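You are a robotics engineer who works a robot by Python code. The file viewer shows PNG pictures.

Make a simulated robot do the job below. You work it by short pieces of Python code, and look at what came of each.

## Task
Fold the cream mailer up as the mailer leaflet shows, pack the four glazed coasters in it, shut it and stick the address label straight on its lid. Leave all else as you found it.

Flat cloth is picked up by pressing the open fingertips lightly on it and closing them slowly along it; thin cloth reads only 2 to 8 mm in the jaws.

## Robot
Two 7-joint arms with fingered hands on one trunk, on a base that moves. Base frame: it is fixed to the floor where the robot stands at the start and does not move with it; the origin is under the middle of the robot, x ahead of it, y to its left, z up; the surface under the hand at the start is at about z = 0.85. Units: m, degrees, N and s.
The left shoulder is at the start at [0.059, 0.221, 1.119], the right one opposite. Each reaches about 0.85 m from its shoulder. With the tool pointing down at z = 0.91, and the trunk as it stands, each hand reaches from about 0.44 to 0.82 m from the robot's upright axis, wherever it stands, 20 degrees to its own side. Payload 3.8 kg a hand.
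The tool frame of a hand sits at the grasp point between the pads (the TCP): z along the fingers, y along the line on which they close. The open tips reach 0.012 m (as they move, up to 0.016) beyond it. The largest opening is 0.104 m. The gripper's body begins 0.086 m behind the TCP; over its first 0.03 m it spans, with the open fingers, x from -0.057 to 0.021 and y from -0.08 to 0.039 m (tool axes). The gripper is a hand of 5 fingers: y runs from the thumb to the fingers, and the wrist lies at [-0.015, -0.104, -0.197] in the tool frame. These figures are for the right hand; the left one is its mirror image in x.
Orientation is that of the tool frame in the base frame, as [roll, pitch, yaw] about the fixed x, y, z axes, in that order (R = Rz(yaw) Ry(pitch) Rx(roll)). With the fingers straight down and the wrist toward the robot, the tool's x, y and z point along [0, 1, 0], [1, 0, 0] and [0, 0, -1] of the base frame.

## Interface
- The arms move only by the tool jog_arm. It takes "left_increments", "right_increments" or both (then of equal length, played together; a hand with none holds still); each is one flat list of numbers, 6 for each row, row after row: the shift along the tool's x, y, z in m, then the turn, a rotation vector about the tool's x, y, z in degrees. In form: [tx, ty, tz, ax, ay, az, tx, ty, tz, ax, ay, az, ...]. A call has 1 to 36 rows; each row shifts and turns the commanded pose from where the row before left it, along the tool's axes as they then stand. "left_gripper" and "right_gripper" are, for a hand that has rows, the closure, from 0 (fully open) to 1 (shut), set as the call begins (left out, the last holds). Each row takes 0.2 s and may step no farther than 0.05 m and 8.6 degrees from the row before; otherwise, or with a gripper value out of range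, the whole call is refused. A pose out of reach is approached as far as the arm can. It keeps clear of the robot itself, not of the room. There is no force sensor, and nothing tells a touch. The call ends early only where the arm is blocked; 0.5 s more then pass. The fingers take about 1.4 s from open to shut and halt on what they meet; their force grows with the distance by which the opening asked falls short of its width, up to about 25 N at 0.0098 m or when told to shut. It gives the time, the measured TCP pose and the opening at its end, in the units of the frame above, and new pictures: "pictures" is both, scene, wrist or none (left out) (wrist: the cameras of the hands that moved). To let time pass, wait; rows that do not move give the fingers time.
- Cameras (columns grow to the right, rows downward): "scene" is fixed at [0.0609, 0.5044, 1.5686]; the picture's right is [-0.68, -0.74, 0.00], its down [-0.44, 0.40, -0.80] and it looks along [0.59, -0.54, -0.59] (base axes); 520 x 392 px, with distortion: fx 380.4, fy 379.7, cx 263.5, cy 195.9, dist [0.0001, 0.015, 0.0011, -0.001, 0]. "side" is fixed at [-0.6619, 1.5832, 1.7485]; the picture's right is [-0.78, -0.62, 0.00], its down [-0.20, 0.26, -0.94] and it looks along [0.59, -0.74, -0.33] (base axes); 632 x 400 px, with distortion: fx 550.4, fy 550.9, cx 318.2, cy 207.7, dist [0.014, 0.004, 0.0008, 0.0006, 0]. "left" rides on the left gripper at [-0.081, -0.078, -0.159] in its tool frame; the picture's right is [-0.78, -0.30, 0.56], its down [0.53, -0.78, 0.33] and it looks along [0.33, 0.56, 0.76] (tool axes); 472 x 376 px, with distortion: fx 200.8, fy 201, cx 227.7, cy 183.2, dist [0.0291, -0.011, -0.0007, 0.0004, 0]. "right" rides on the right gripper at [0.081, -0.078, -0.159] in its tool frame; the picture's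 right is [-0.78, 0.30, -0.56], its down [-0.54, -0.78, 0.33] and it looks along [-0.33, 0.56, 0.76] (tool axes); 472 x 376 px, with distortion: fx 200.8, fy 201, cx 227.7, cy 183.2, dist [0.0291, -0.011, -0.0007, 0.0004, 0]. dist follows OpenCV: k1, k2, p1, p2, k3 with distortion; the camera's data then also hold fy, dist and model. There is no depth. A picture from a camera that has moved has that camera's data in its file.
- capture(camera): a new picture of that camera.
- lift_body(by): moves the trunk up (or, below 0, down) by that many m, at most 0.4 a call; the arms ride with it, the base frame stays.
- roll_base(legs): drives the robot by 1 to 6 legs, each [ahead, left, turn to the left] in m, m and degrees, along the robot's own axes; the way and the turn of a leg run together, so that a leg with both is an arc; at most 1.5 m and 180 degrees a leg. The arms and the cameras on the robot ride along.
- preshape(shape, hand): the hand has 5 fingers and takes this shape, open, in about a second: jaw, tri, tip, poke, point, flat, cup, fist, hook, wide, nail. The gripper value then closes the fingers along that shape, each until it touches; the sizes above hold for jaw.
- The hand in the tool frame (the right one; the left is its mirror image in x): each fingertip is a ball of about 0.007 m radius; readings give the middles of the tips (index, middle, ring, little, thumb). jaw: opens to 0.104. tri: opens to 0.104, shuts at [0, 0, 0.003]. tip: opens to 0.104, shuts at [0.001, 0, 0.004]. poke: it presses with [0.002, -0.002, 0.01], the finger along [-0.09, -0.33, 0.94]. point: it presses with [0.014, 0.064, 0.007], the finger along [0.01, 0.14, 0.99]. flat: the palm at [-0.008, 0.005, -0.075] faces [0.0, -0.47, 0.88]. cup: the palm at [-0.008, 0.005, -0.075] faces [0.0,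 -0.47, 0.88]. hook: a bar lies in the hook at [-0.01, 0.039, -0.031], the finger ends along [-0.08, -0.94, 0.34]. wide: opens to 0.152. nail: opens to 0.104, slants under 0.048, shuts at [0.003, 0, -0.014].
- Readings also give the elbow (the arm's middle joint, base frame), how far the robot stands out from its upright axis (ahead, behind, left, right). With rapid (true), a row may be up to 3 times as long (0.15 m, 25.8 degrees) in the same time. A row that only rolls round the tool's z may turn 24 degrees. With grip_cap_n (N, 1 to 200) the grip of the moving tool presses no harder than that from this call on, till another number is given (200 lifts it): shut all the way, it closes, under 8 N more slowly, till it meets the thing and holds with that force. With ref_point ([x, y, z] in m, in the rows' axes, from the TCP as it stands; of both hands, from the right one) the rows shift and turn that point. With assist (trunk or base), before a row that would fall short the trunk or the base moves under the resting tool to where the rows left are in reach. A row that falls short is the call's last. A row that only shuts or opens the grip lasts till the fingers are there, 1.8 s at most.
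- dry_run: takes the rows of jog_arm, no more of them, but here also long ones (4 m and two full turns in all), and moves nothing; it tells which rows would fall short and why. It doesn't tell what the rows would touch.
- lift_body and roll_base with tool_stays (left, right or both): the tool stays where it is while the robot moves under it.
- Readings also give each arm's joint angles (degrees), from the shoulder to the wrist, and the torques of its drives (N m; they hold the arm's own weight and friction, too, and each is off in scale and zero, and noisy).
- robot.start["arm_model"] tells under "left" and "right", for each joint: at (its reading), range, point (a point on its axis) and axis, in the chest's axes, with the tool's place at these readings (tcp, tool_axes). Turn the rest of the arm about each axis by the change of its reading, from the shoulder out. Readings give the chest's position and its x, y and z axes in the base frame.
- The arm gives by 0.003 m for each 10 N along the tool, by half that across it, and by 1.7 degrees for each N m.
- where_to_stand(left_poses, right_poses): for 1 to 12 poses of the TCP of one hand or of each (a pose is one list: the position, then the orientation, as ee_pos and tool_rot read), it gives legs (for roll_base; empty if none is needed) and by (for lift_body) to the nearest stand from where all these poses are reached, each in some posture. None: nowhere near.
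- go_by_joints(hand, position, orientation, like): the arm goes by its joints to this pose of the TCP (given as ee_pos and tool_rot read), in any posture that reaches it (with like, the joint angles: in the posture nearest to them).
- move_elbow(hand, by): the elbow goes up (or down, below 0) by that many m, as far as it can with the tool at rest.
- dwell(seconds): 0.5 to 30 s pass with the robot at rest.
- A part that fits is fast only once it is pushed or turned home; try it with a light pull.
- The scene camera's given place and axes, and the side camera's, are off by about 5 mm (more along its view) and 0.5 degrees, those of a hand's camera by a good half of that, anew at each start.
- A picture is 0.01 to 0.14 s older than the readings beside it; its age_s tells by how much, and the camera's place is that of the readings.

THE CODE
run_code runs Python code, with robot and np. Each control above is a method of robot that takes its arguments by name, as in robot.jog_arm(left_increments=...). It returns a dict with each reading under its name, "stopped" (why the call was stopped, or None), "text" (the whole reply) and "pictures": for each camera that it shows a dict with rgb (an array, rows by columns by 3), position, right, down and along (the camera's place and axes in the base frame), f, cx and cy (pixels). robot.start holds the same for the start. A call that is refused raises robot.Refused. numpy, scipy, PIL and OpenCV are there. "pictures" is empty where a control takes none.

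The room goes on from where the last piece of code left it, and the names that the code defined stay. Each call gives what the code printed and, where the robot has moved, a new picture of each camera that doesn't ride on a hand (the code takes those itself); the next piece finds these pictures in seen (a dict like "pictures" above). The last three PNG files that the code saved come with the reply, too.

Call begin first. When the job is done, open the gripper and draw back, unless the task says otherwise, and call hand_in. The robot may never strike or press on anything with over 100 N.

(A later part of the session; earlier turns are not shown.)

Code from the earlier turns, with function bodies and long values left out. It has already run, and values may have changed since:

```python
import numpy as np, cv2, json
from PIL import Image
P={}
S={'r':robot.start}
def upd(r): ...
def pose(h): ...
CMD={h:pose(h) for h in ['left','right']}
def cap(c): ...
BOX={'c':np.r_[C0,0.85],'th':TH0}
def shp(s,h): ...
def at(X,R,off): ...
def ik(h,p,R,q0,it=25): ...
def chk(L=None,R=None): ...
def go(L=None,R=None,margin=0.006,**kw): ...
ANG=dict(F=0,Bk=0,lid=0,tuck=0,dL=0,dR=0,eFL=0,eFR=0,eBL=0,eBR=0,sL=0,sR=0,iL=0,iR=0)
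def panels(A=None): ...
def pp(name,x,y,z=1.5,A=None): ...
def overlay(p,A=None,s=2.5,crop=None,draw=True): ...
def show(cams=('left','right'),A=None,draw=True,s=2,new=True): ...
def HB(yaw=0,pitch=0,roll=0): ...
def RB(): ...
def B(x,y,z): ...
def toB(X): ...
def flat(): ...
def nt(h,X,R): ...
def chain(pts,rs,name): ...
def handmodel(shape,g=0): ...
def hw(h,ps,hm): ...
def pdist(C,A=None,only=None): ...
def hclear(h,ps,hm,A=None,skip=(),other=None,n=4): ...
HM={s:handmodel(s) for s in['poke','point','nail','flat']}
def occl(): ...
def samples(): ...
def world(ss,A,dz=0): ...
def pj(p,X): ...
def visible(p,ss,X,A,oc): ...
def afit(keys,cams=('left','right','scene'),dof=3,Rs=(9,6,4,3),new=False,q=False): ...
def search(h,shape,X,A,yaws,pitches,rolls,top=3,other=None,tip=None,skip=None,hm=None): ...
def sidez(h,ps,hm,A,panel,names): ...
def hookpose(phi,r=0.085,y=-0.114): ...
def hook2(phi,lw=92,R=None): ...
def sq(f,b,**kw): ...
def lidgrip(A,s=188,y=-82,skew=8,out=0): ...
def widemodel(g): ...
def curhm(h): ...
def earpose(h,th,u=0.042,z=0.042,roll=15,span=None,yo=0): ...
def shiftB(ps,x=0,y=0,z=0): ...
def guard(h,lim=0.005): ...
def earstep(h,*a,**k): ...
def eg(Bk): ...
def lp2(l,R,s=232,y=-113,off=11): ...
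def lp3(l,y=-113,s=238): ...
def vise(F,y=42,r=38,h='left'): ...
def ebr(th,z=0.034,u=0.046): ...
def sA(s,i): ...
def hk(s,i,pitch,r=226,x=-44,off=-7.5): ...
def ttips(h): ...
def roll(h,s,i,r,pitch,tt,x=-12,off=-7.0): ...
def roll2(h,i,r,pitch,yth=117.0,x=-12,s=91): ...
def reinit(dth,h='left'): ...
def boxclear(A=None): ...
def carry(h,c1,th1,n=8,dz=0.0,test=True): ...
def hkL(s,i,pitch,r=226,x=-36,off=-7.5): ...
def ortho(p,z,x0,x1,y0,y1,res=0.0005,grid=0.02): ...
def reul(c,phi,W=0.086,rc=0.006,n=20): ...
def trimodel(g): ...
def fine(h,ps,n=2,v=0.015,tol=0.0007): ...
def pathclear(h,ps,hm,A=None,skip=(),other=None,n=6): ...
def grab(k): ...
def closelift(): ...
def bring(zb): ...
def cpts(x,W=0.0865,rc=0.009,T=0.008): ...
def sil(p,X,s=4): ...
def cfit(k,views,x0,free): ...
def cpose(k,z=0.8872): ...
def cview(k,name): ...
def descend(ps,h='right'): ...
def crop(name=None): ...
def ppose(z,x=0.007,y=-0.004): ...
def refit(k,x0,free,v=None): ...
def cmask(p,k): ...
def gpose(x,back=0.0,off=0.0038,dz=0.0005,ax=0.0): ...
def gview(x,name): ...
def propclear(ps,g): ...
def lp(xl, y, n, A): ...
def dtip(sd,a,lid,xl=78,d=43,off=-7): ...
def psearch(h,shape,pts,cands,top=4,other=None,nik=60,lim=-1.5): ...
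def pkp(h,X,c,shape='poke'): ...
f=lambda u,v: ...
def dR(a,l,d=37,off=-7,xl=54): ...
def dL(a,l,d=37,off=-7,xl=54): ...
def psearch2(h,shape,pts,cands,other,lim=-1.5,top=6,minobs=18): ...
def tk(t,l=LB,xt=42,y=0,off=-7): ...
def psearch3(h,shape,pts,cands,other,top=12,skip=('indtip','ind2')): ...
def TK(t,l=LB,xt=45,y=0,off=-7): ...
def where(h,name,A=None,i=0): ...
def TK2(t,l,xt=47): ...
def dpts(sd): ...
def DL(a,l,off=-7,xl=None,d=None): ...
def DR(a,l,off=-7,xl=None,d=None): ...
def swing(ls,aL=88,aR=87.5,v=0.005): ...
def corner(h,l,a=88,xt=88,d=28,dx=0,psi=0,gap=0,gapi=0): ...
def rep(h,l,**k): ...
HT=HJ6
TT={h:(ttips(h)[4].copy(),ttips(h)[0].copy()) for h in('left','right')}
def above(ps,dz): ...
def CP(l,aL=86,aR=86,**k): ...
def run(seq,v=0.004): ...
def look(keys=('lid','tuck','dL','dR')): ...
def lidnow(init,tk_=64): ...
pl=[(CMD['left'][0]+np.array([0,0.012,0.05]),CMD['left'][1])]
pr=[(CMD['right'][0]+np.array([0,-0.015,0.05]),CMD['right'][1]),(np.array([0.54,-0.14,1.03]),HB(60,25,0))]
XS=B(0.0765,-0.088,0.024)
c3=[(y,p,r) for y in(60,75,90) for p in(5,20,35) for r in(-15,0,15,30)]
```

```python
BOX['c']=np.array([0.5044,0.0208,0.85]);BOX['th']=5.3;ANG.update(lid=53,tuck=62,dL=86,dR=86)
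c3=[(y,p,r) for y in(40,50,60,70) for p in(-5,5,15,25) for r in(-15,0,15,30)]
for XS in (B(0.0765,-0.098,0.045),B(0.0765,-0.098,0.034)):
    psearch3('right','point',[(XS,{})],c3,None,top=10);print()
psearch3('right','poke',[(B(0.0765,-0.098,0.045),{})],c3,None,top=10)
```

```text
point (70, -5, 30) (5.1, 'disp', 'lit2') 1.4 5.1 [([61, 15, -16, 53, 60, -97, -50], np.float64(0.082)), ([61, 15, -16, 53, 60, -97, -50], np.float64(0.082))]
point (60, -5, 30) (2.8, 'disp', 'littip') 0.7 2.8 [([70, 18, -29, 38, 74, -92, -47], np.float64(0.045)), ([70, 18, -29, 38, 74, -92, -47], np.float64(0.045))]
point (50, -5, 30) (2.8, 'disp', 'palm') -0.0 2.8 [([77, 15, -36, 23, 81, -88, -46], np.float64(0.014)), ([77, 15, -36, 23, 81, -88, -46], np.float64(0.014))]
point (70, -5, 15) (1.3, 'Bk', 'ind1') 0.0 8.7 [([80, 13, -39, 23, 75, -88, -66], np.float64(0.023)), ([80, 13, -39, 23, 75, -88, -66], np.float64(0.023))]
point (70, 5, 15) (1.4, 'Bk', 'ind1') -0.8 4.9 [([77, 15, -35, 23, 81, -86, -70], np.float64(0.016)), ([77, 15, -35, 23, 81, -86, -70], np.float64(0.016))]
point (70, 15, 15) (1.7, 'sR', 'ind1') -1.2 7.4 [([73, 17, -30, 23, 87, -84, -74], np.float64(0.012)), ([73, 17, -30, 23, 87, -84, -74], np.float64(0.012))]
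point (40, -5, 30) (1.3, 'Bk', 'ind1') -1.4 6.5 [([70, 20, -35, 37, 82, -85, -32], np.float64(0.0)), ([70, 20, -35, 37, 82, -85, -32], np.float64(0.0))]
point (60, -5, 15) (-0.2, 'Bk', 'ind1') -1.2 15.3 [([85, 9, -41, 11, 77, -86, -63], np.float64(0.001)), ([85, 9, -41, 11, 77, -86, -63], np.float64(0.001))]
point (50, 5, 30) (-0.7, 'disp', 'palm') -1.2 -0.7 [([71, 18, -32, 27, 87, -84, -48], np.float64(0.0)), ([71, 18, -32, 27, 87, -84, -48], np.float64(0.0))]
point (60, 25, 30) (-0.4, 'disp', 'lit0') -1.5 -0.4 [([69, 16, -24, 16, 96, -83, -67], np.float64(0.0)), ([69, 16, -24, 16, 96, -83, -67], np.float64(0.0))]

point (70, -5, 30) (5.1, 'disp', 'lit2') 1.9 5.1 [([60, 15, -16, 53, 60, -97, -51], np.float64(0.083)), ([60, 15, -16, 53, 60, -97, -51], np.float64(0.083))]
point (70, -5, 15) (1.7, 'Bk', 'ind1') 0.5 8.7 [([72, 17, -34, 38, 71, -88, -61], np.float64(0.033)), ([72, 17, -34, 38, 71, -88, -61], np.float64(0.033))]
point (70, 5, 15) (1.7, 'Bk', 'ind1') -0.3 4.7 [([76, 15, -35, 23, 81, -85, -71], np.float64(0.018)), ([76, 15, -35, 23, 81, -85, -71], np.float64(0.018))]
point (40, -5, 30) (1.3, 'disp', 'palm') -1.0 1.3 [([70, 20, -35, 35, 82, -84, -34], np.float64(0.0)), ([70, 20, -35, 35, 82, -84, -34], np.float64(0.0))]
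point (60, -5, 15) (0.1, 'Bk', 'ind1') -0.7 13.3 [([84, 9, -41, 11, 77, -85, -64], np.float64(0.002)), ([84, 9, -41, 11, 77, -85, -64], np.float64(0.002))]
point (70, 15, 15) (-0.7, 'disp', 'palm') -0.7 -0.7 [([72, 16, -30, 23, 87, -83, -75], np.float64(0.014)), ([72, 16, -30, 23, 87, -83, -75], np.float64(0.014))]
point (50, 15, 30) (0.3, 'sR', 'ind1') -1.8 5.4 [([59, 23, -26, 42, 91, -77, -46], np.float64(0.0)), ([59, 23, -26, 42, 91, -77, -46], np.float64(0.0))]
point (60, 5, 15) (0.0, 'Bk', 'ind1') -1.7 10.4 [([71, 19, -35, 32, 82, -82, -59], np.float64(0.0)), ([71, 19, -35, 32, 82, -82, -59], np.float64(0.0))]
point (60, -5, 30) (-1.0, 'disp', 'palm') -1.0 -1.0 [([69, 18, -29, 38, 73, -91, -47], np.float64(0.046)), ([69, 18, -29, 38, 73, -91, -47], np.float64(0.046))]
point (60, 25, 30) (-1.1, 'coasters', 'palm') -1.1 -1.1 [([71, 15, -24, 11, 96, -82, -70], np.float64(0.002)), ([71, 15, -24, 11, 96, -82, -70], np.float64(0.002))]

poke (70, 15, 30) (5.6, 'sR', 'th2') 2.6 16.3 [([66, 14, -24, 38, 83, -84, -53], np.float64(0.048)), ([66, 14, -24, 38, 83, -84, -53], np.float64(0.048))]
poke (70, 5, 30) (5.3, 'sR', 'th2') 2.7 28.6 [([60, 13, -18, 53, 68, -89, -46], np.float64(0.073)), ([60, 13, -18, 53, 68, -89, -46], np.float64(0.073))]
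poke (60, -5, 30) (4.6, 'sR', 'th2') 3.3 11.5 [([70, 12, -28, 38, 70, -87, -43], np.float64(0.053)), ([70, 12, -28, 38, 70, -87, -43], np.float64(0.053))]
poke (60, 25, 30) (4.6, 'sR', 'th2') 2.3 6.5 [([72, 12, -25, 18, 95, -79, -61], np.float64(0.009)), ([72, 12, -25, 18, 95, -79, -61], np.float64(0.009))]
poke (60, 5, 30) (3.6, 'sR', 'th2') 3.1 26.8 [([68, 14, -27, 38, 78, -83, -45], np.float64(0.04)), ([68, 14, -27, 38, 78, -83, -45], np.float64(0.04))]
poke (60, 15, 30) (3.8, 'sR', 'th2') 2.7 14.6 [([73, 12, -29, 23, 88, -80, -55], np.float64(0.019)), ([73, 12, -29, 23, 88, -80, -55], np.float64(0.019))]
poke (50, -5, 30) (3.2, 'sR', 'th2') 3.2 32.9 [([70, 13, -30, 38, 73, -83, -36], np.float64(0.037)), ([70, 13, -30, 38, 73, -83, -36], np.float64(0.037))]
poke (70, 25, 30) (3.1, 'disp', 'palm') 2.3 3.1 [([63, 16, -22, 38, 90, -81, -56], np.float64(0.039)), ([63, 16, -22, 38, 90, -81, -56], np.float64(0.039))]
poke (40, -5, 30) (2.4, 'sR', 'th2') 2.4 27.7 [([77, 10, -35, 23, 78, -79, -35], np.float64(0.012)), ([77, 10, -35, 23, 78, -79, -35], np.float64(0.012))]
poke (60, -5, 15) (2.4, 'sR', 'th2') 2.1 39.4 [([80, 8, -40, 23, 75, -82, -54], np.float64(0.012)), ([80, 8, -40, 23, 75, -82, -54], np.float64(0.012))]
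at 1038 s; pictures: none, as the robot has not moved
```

```python
for Bk in(87.5,90,92):
    o=[]
    for t in(95,98,101,104,107):
        for l in np.arange(50,80,.25):
            A={'Bk':Bk,'lid':l,'tuck':t};q=toB(pp('tuck',314,50,0,A));f=toB(pp('F',-128,50,3,A))
            if q[2]<f[2]: break
        o.append((t,l,round((q[0]-f[0])*(1000 if abs(q[0])<1 else 1),1)))
    print(Bk,o)
TT['left']=(ttips('left')[4].copy(),ttips('left')[0].copy());print(TT['left'])
YJ=22
def jawp(l,t,xt=40,gap=0,gapi=0,y=None,sk=-8):
    y=YJ if y is None else y
    A={'lid':l,'tuck':t};T=pp('tuck',256+xt,y,-7-gap,A);t0,i0=TT['left'];D=np.linalg.norm(i0-t0)
    lo,hi=20,135
    for _ in range(30):
        m=(lo+hi)/2;I=lp(m,y-6+sk,8.5+gapi,A)
        if np.linalg.norm(I-T)>D: lo=m
        else: hi=m
    u=(I-T)/np.linalg.norm(I-T);xw=RB()[:,1]-u*(u@RB()[:,1]);xw/=np.linalg.norm(xw)
    ut=(i0-t0)/D;xt_=np.array([1.,0,0])-ut*ut[0];xt_/=np.linalg.norm(xt_)
    R=np.c_[xw,u,np.cross(xw,u)]@np.c_[xt_,ut,np.cross(xt_,ut)].T
    return (T-R@t0,R),m
def holdp(l,c,pre=0,y=-22,xl=8): return pkp('right',lp(xl,y,8.5-pre,{'lid':l}),c)
cH=(60,20,10)
for l,t in((53,62),(55,80),(58,102),(66,102),(71,102)):
    ps,m=jawp(l,t);A={'lid':l,'tuck':t};q,e=ik('left',*ps,S['r']['left_joint angles'],60)
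    print(l,t,round(m),np.round(ps[0],3),hclear('left',ps,HT,A,('indtip','thtip','midtip','ringtip'),('right',holdp(l,cH),HM['poke']),4),np.round(q).astype(int).tolist(),round(e,3))
c3=[(y,p,r) for y in(45,60,75) for p in(5,15,25,35) for r in(0,15,30)]
psearch3('right','poke',[(lp(8,-22,8.5,{'lid':l}),{'lid':l}) for l in(53,72)],c3,('left',jawp(55,80)[0],HT),top=12)
```

```text
87.5 [(95, np.float64(67.75), np.float64(-0.8)), (98, np.float64(67.25), np.float64(2.0)), (101, np.float64(66.75), np.float64(4.9)), (104, np.float64(66.5), np.float64(7.9)), (107, np.float64(66.25), np.float64(10.8))]
90 [(95, np.float64(65.25), np.float64(-3.5)), (98, np.float64(64.75), np.float64(-0.7)), (101, np.float64(64.25), np.float64(2.2)), (104, np.float64(64.0), np.float64(5.2)), (107, np.float64(63.75), np.float64(8.1))]
92 [(95, np.float64(63.25), np.float64(-5.7)), (98, np.float64(62.75), np.float64(-2.8)), (101, np.float64(62.25), np.float64(0.1)), (104, np.float64(62.0), np.float64(3.0)), (107, np.float64(61.75), np.float64(6.0))]
(array([-0.0006, -0.03  ,  0.0029]), array([-0.0068,  0.0287,  0.0037]))
53 62 113 [0.462 0.036 0.993] [(5.1, 'lid', 'ind2'), (7.4, 'tuck', 'th2'), (37.5, 'dL', 'littip'), (68.6, 'other palm', 'ind1')] [49, 5, -39, 107, 6, -102, 36] 0.0
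55 80 110 [0.462 0.036 0.982] [(4.4, 'lid', 'ind2'), (7.0, 'tuck', 'th2'), (36.6, 'dL', 'littip'), (57.6, 'F', 'th2')] [39, 6, -40, 114, -8, -93, 35] 0.0
58 102 99 [0.468 0.036 0.968] [(3.9, 'lid', 'ind2'), (5.5, 'tuck', 'th2'), (36.0, 'dL', 'littip'), (38.8, 'F', 'th2')] [31, 5, -40, 116, -19, -82, 34] 0.0
66 102 99 [0.462 0.036 0.953] [(3.9, 'lid', 'ind2'), (5.5, 'tuck', 'th2'), (19.7, 'F', 'th2'), (36.0, 'dL', 'littip')] [21, 4, -40, 118, -31, -70, 34] 0.0
71 102 99 [0.459 0.035 0.943] [(3.9, 'lid', 'ind2'), (5.5, 'tuck', 'th2'), (7.7, 'F', 'th2'), (36.0, 'dL', 'littip')] [14, 2, -39, 118, -39, -60, 35] 0.0
poke (75, 15, 30) (11.2, 'lid', 'th2') 6.0 16.1 [([69, 8, -27, 38, 83, -85, -50], np.float64(0.043)), ([69, 9, -28, 38, 84, -85, -50], np.float64(0.041))]
poke (45, 5, 30) (9.0, 'lid', 'th2') 5.9 73.0 [([71, 10, -35, 39, 82, -75, -27], np.float64(0.0)), ([70, 11, -35, 42, 82, -75, -26], np.float64(0.0))]
poke (60, 5, 30) (12.4, 'lid', 'th2') 5.8 32.5 [([79, 5, -35, 23, 83, -82, -45], np.float64(0.018)), ([78, 5, -35, 23, 84, -82, -45], np.float64(0.016))]
poke (60, 5, 15) (8.6, 'lid', 'th2') 5.6 69.0 [([75, 9, -39, 38, 79, -77, -44], np.float64(0.0)), ([73, 9, -39, 41, 79, -78, -42], np.float64(0.0))]
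poke (60, 15, 30) (7.0, 'lid', 'th2') 6.1 60.1 [([81, 3, -32, 11, 90, -79, -54], np.float64(0.001)), ([77, 5, -32, 20, 90, -79, -50], np.float64(0.0))]
poke (75, 5, 15) (12.0, 'lid', 'th2') 5.1 36.9 [([81, 3, -39, 23, 81, -84, -62], np.float64(0.015)), ([81, 3, -39, 23, 81, -84, -62], np.float64(0.013))]
poke (75, 15, 15) (7.3, 'lid', 'th2') 5.4 48.4 [([80, 3, -36, 18, 88, -83, -68], np.float64(0.008)), ([84, 1, -35, 10, 88, -82, -72], np.float64(0.003))]
poke (45, 5, 15) (5.9, 'lid', 'th2') 5.9 85.2 [([66, 15, -39, 58, 71, -70, -21], np.float64(0.0)), ([65, 16, -39, 60, 71, -70, -20], np.float64(0.0))]
poke (75, 25, 30) (5.8, 'lid', 'th2') 5.8 48.2 [([66, 10, -25, 38, 90, -81, -52], np.float64(0.034)), ([74, 7, -28, 23, 93, -83, -59], np.float64(0.022))]
poke (75, 5, 0) (6.5, 'lid', 'th2') 4.2 79.0 [([73, 10, -41, 46, 78, -78, -58], np.float64(0.0)), ([72, 11, -41, 48, 77, -78, -57], np.float64(0.0))]
poke (60, 5, 0) (3.6, 'lid', 'th2') 3.6 85.4 [([67, 16, -42, 61, 69, -71, -37], np.float64(0.0)), ([66, 16, -42, 63, 69, -71, -36], np.float64(0.0))]
poke (60, 15, 15) (3.4, 'lid', 'th2') 3.4 86.4 [([66, 13, -35, 49, 83, -72, -44], np.float64(0.0)), ([65, 14, -35, 51, 83, -72, -43], np.float64(0.0))]
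at 1038 s; pictures: none, as the robot has not moved
```

```python
shp('poke','right');go(gr=1.0,q=True);print(ttips('right')[0])
cH=(48,6,15)
RJ=jawp(59,102)[0][1]
def thumb(l,t,xt=41,gap=0,R=None):
    R=RJ if R is None else R
    return at(pp('tuck',256+xt,YJ,-7-gap,{'lid':l,'tuck':t}),R,TT['left'][0])
tl=thumb(53,62,44,gap=10)
pl=[(np.array([0.475,0.10,1.04]),RJ),above(tl,0.03),tl]
hp=holdp(53,cH,-8)
pr=[above(hp,0.07),above(hp,0.02),hp]
print(pathclear('left',pl,HT,other=('right',hp,HM['poke'])),pathclear('right',pr,HM['poke'],other=('left',CMD['left'],HT)))
w=chk(pl,pr);print(sorted((v,k) for k,v in w.items())[:4])
for l,t in((53,62),(53,75),(55,88),(59,102)): print(hclear('left',thumb(l,t),HT,{'lid':l,'tuck':t},('thtip',),('right',hp,HM['poke']),3),np.round(ik('left',*thumb(l,t),S['r']['left_joint angles'],60)[0]))
```

```text
[0.0025 0.0049 0.0049]
[(10.5, 'tuck', 'thtip'), (17.0, 'lid', 'indtip'), (29.2, 'dL', 'thtip')] [(8.0, 'lid', 'indtip'), (11.1, 'Bk', 'indtip'), (41.7, 'ledge', 'lit0'), (56.8, 'dR', 'indtip')]
{} {'left': array([ 39.,   9., -45., 121., -14., -90.,  38.]), 'right': array([ 68.,  14., -39.,  54.,  73., -71., -26.])}
[((0.045, 7, 'palm'), 'right ledge'), ((0.06, 11, 'palm-cam'), 'arms'), ((0.069, 7, 'palm'), 'right leaflet'), ((0.097, 0, 'wrist'), 'left shelf')]
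[(7.8, 'tuck', 'th2'), (11.0, 'lid', 'indtip'), (46.8, 'dL', 'littip')] [ 35.   6. -42. 120. -18. -87.  34.]
[(5.5, 'lid', 'indtip'), (7.7, 'tuck', 'indtip'), (40.9, 'dL', 'littip')] [ 33.   6. -41. 119. -18. -86.  34.]
[(1.4, 'lid', 'indtip'), (7.1, 'tuck', 'th2'), (36.8, 'dL', 'littip')] [ 32.   5. -41. 118. -19. -83.  34.]
[(-1.7, 'lid', 'indtip'), (5.5, 'tuck', 'th2'), (35.4, 'F', 'th2')] [ 29.   5. -41. 116. -20. -80.  34.]
at 1040 s; pictures: scene, side
```

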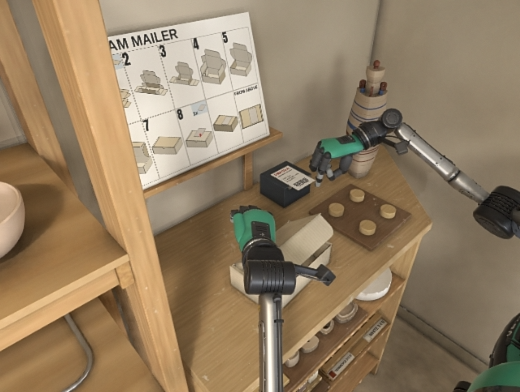

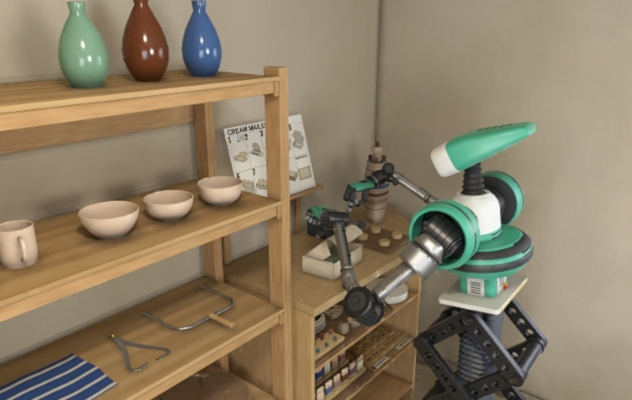

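```python
go(L=pl,R=pr,v=0.015,w=6)
afit(['lid','tuck','Bk'],cams=('left','right','scene'),new=True)
print(where('left','tuck',i=4),where('left','lid'),where('right','lid'),ttips('right')[0])
show(('scene','left','right'),new=False)
```

```text
left p [0.45   0.0346 1.0128] err mm [-0.4  0.1  1.7] rot err [-0.1 -0.3  0.1] w 0.0441 q [43.5, 13.2, -48.6, 120.5, -10.4, -91.7, 43.7] elb [0.1541, 0.2915, 0.9568]
right p [0.58   0.0031 0.9337] err mm [ 0.   1.  -0.2] rot err [-0.1  0.1  0. ] w 0.0 q [67.5, 13.4, -37.4, 54.3, 72.0, -71.7, -25.9] elb [0.2506, -0.2456, 1.0559]
c [0.5056 0.0218 0.85  ] th 5.4  {'lid': 40.9, 'tuck': 69.1, 'Bk': 95.6} n [72, 4, 69] med 0.31
[299.9  21.4 -14.4] [266.7   7.4 -16.9] [133.  -23.6 -19.3] [0.002  0.0001 0.0026]
at 1044 s; pictures: scene, side, v0_scene.png, v1_left.png, v2_right.png
```

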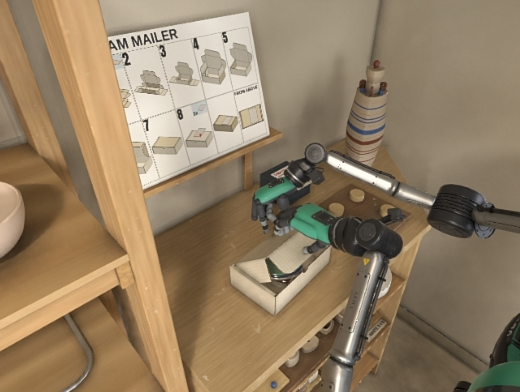

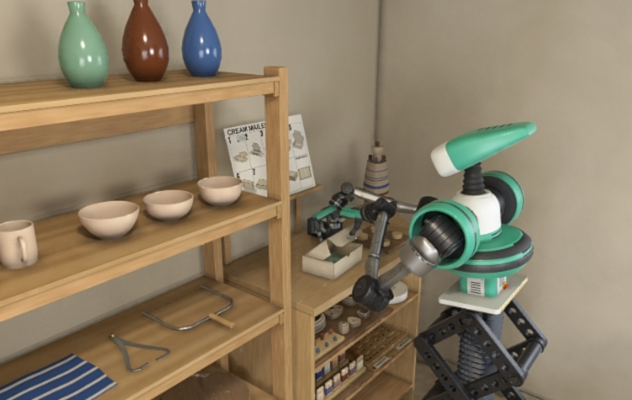

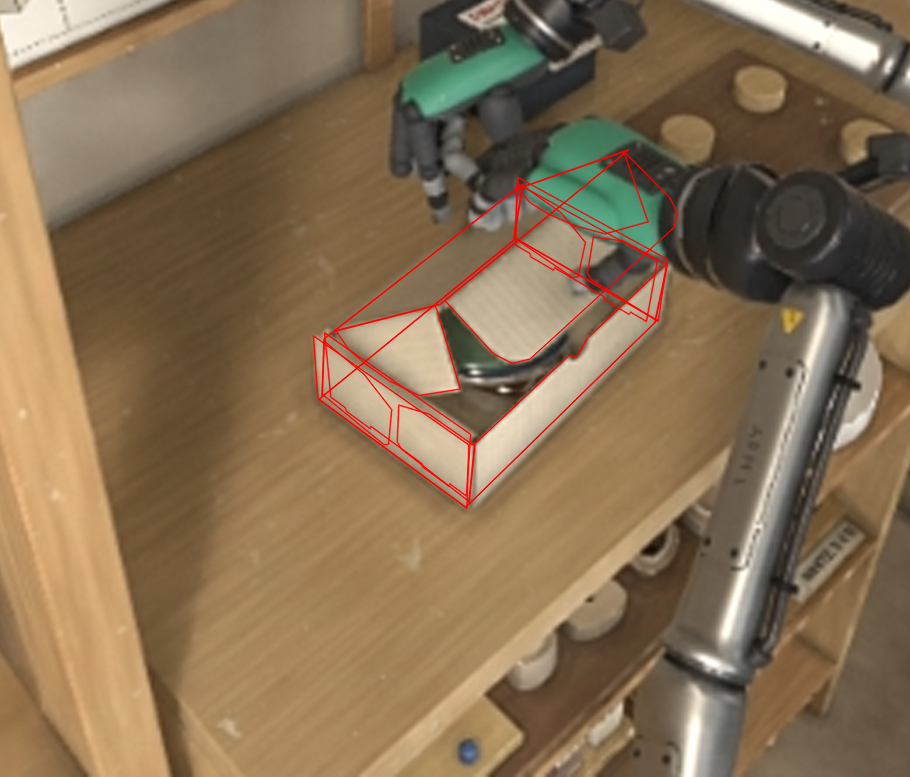

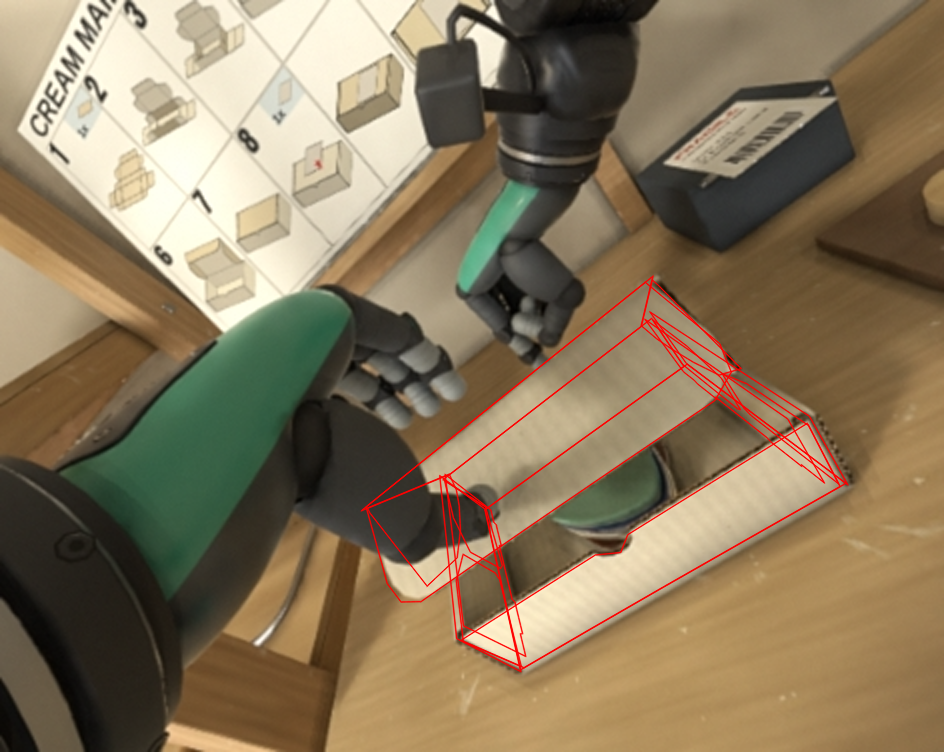

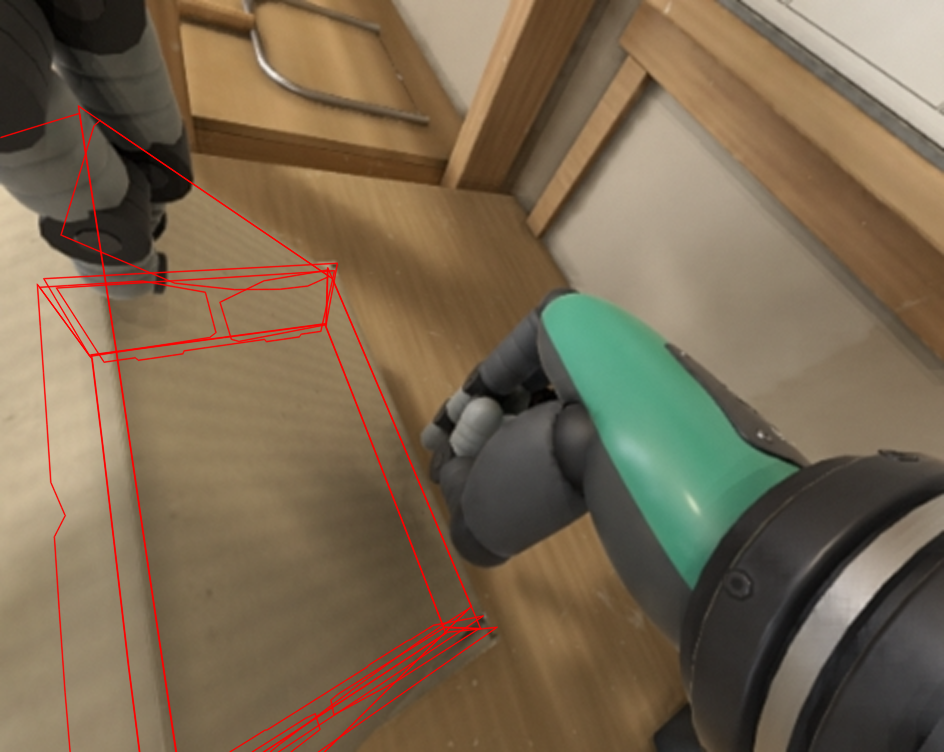

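```python
a=overlay(P['scene'],None,10,(220,252,290,302),False);b=overlay(P['scene'],None,10,(220,252,290,302),True)
Image.fromarray(np.hstack([a,b])).save('z0.png')
a=overlay(P['right'],None,6,(140,110,270,340),False);b=overlay(P['right'],None,6,(140,110,270,340),True)
Image.fromarray(np.hstack([a,b])).resize((1100,973)).save('z1.png')
for Bk in(88,90,92,94,96):
    ANG.update(Bk=Bk,lid=136.5-Bk);afit(['lid','tuck'],cams=('left','scene'),new=False)
```

```text
c [0.5056 0.0218 0.85  ] th 5.5  {'lid': 52.9, 'tuck': 54.5} n [71, 69] med 0.32
c [0.5055 0.022  0.85  ] th 5.4  {'lid': 49.3, 'tuck': 43.0} n [64, 60] med 0.34
c [0.5056 0.0219 0.85  ] th 5.4  {'lid': 46.2, 'tuck': 33.1} n [70, 59] med 0.33
c [0.5056 0.022  0.85  ] th 5.3  {'lid': 43.1, 'tuck': 33.0} n [70, 58] med 0.34
c [0.5056 0.0221 0.85  ] th 5.3  {'lid': 40.1, 'tuck': 39.2} n [70, 58] med 0.44
at 1044 s; pictures: z0.png, z1.png
```

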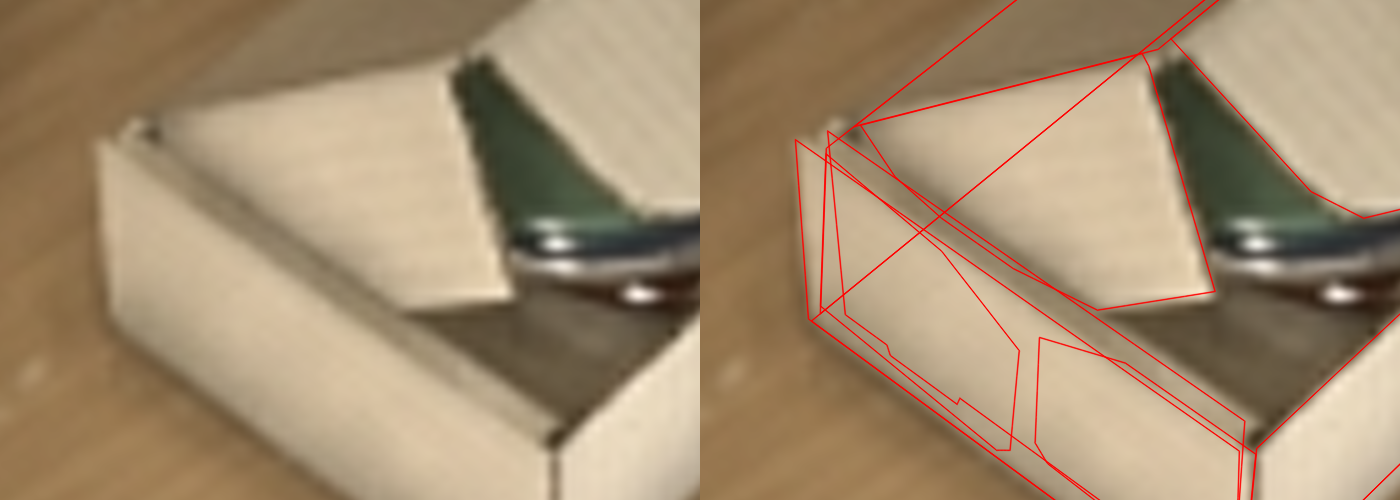

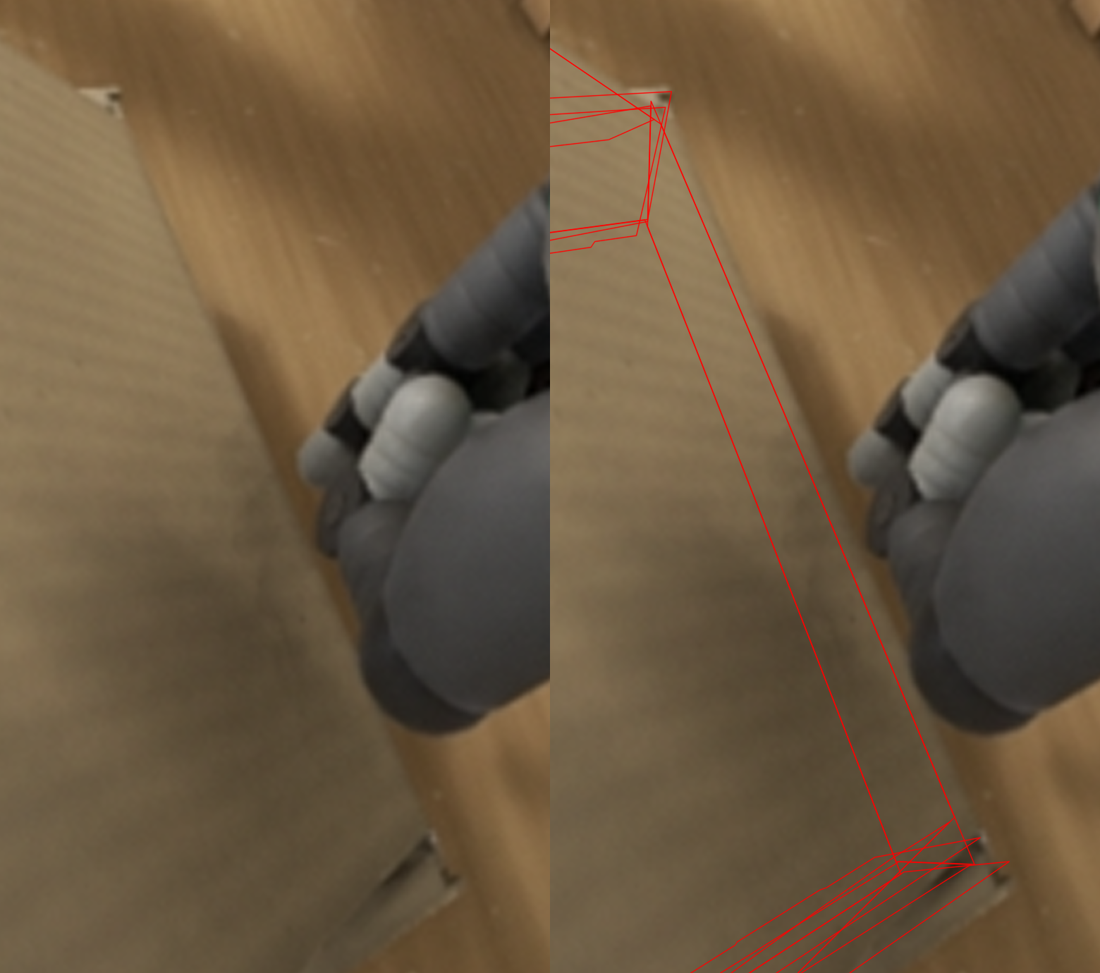

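```python
BOX['c']=np.array([0.5055,0.0218,0.85]);BOX['th']=5.4;ANG.update(Bk=90,lid=48.5,tuck=65)
for pre in(-5,-2,0,1.5):
    go(R=holdp(48.5,cH,pre,xl=7),v=0.003,q=True)
    print(pre,np.round((pose('right')[0]-CMD['right'][0])*1000,1),ttips('right')[0],where('right','lid'),S['r']['right_joint torques'])
show(('scene','left','right'),new=True)
```

```text
-5 [0.  0.3 0.1] [0.002  0.0001 0.0026] [136.4 -23.3 -11.8] [14.39, 0.36, 5.59, 5.74, 0.5, 0.71, 0.11]
-2 [0.9 0.5 0.7] [0.002  0.0001 0.0026] [136.1 -23.2  -9.8] [14.19, -0.52, 5.88, 5.47, 0.52, 0.7, 0.02]
0 [ 1.6  1.4 -0.7] [0.002  0.0001 0.0026] [134.5 -22.4  -7.3] [14.26, 0.21, 5.38, 5.72, 0.49, 0.65, 0.13]
1.5 [ 0.6  0.3 -0. ] [0.002  0.0001 0.0026] [135.9 -23.4  -5.6] [14.25, 0.04, 5.36, 5.51, 0.49, 0.6, 0.14]
at 1047 s; pictures: scene, side, v0_scene.png, v1_left.png, v2_right.png
```

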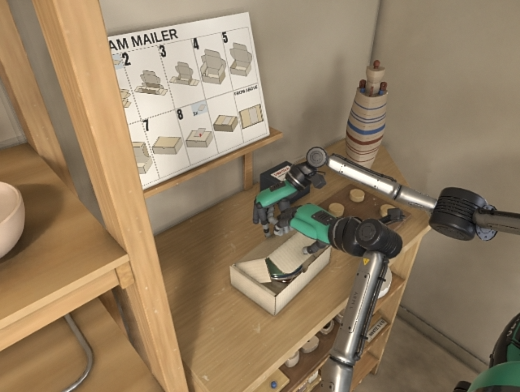

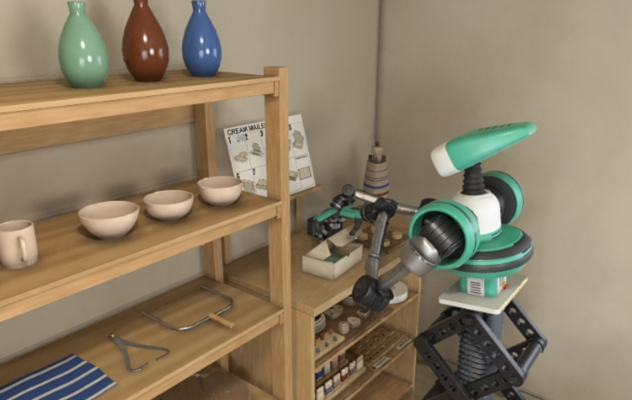

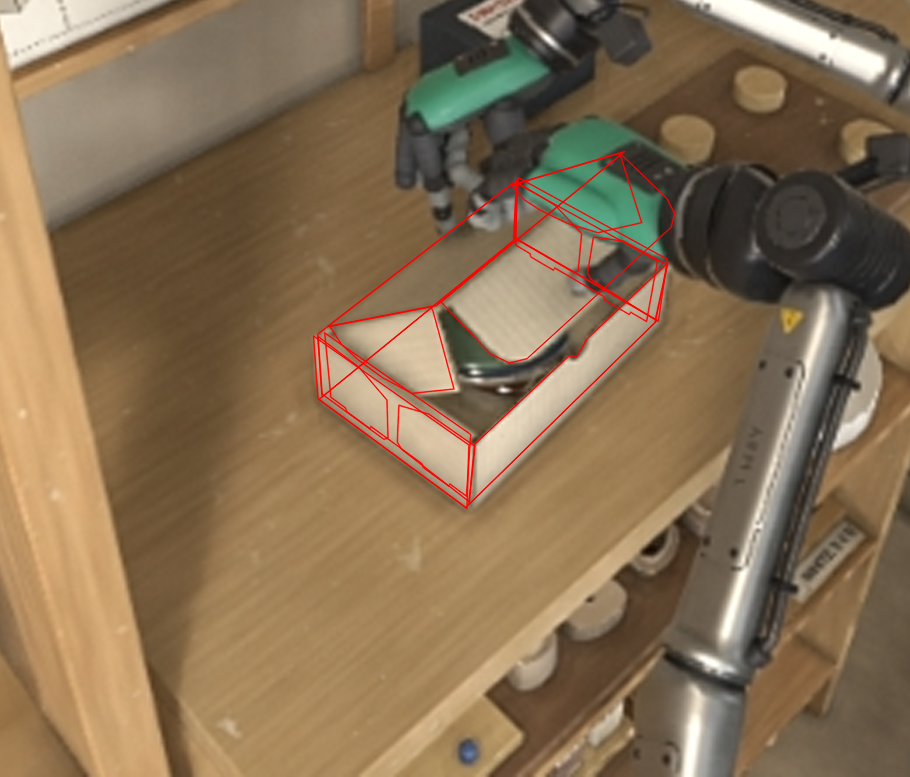

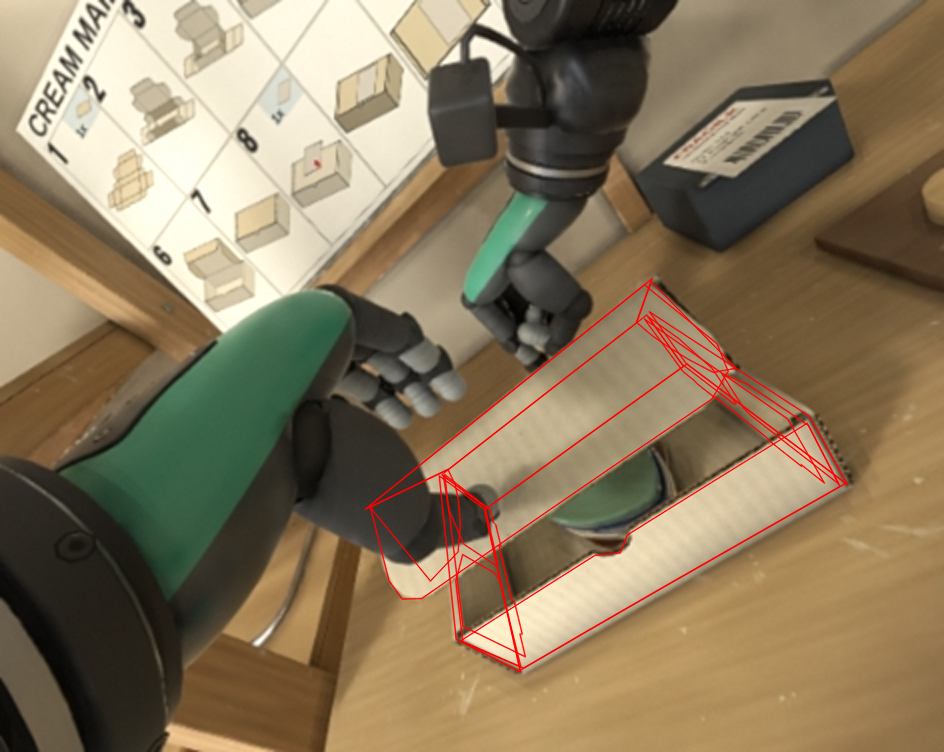

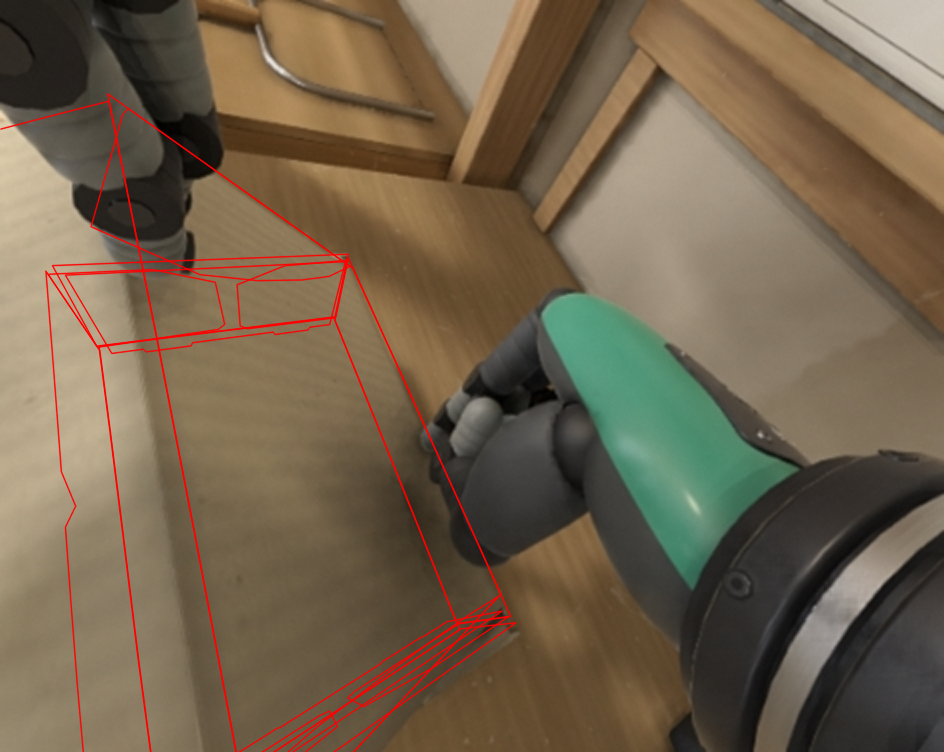

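```python
_panels0=panels
def panels(A=None):
    o=_panels0(A);dl=dict(ANG,**(A or {})).get('dl',0)/1000
    u=o['lid'][0][:3,0]
    for k,f in(('tuck',1),('lid',.5),('dL',.5),('dR',.5)):
        T=o[k][0].copy();T[:3,3]+=u*dl*f;o[k]=(T,o[k][1])
    return o
ANG.update(dl=3.5,Bk=90,lid=48,tuck=66)
afit(['lid','tuck','dl'],cams=('left','scene'),new=False)
for pre in(3,4.5):
    go(R=(CMD['right'][0]+np.array([0,0,-0.0015]),CMD['right'][1]),v=0.003,q=True)
    print(pre,np.round((pose('right')[0]-CMD['right'][0])*1000,1),ttips('right')[0],where('right','lid'),S['r']['right_joint torques'])
afit(['lid','tuck'],cams=('left','scene'),new=True)
show(('scene','left','right'),new=True)
```

```text
c [0.5056 0.0218 0.85  ] th 5.5  {'lid': 47.7, 'tuck': 73.0, 'dl': 7.5} n [73, 72] med 0.30
3 [0.2 2.8 1.2] [0.002  0.0001 0.0026] [132.2 -20.9  -5.1] [14.18, -0.56, 5.4, 4.95, 0.43, 0.44, 0.03]
4.5 [-0.   2.3  2.2] [0.0012 0.0011 0.0028] [130.9 -21.1  -5.2] [12.65, 0.11, 4.85, 4.29, 0.29, 0.24, -0.04]
c [0.5057 0.0217 0.85  ] th 5.5  {'lid': 47.7, 'tuck': 72.7} n [71, 73] med 0.31
at 1048 s; pictures: scene, side, v0_scene.png, v1_left.png, v2_right.png
```

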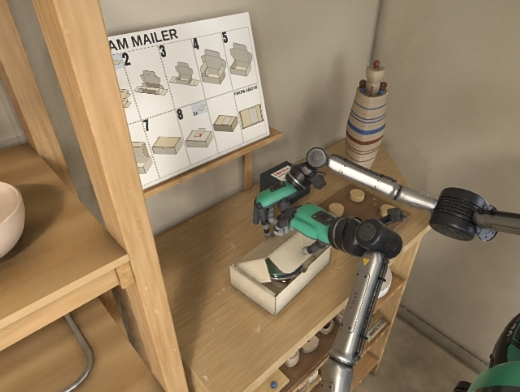

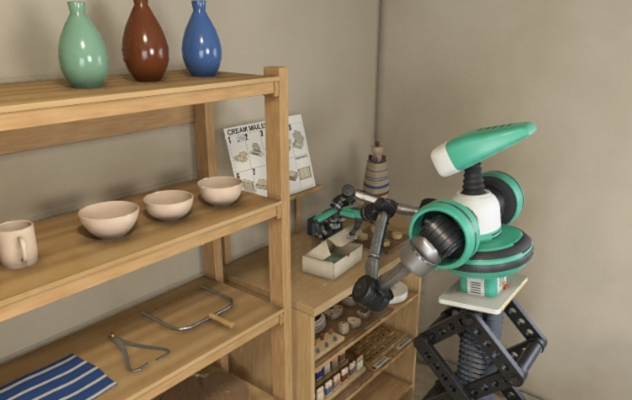

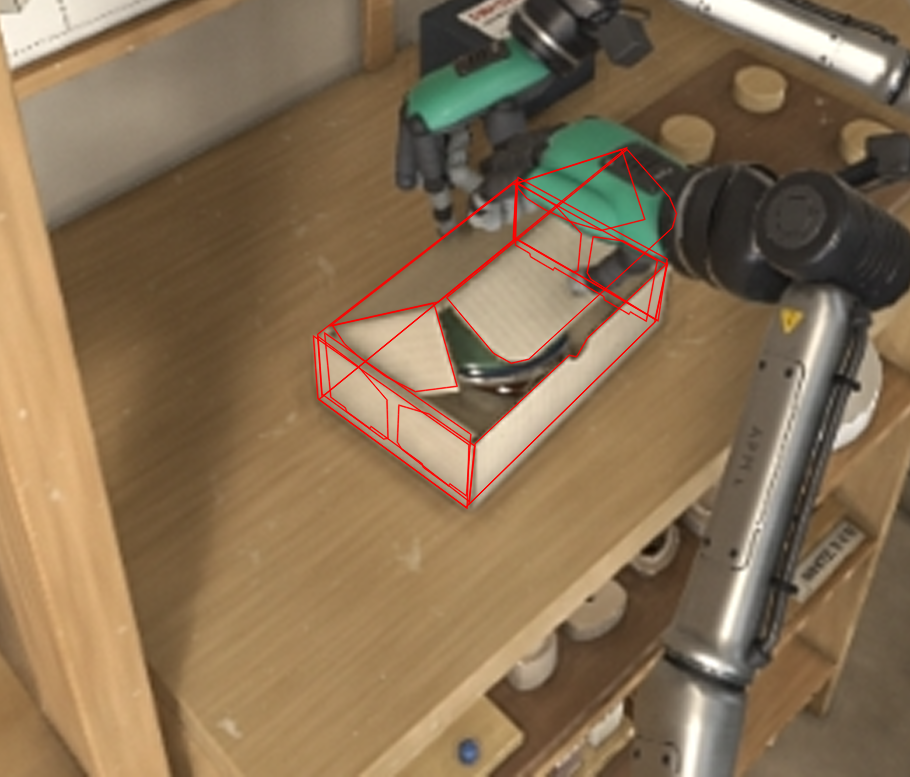

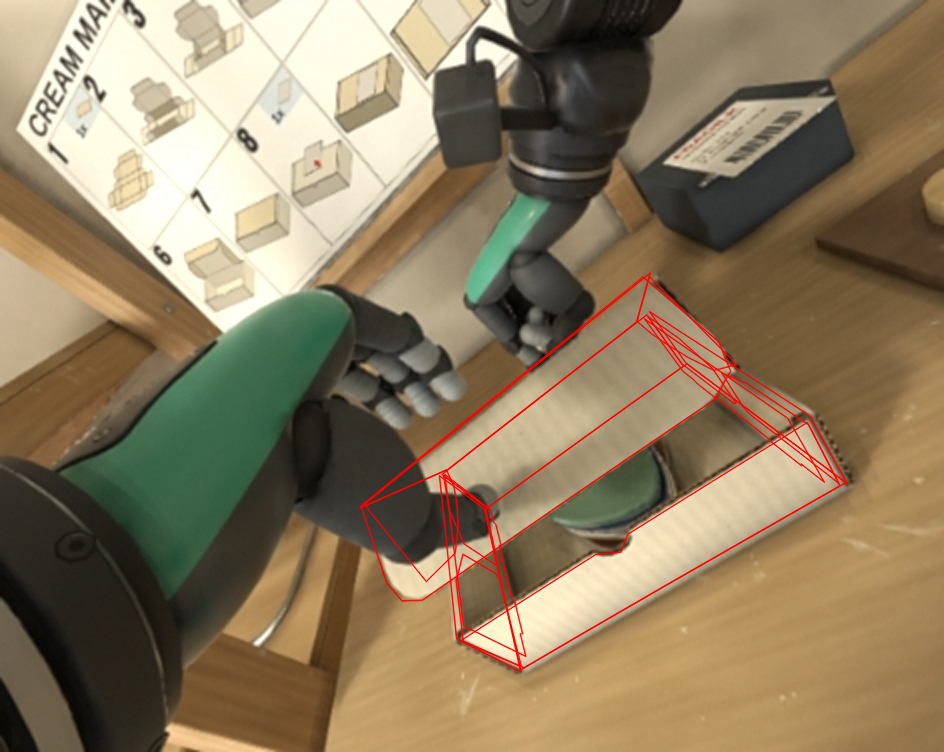

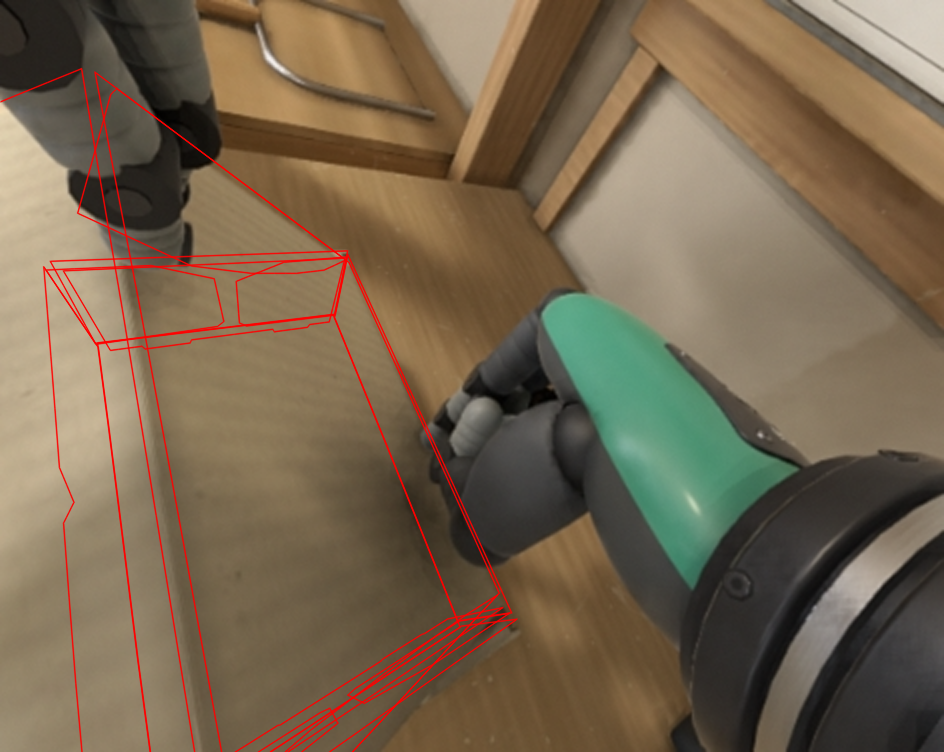

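```python
ANG.update(dl=6,tuck=70,lid=47.7)
RJ=jawp(55,104,xt=40)[0][1]
def tstep(seq,v=0.004):
    go(L=[thumb(*s) for s in seq],v=v,w=2.5)
    ANG.update(lid=seq[-1][0],tuck=seq[-1][1])
    afit(['lid','tuck'],cams=('left','scene'),new=True);cap('right')
    print('thumb',where('left','tuck',i=4),'ind',where('left','lid'),'R',where('right','lid'),np.round((pose('right')[0]-CMD['right'][0])*1000,1))
    print('tip',np.round(toB(pp('tuck',314,50,0)),4),'wall',np.round(toB(pp('F',-128,50,3)),4))
    show(('scene','left'),new=False)
tstep([(47.7,69,43),(47.7,78,42),(48.5,87,41)])
```

```text
left p [0.4617 0.0357 0.9957] err mm [ 1.  -0.4  1.4] rot err [ 0.  -0.1 -0.2] w 0.0435 q [43.7, 13.8, -48.5, 117.8, -8.7, -89.7, 44.4] elb [0.1526, 0.2953, 0.9544]
c [0.505  0.0211 0.85  ] th 5.3  {'lid': 49.6, 'tuck': 84.0} n [72, 70] med 0.25
thumb [292.5  22.   -5.7] ind [245.6   8.  -14.9] R [131.3 -22.4  -6. ] [-0.   0.2  2.6]
tip [-0.0791  0.05    0.1114] wall [-0.0677  0.05    0.0635]
at 1049 s; pictures: scene, side, v0_scene.png, v1_left.png
```

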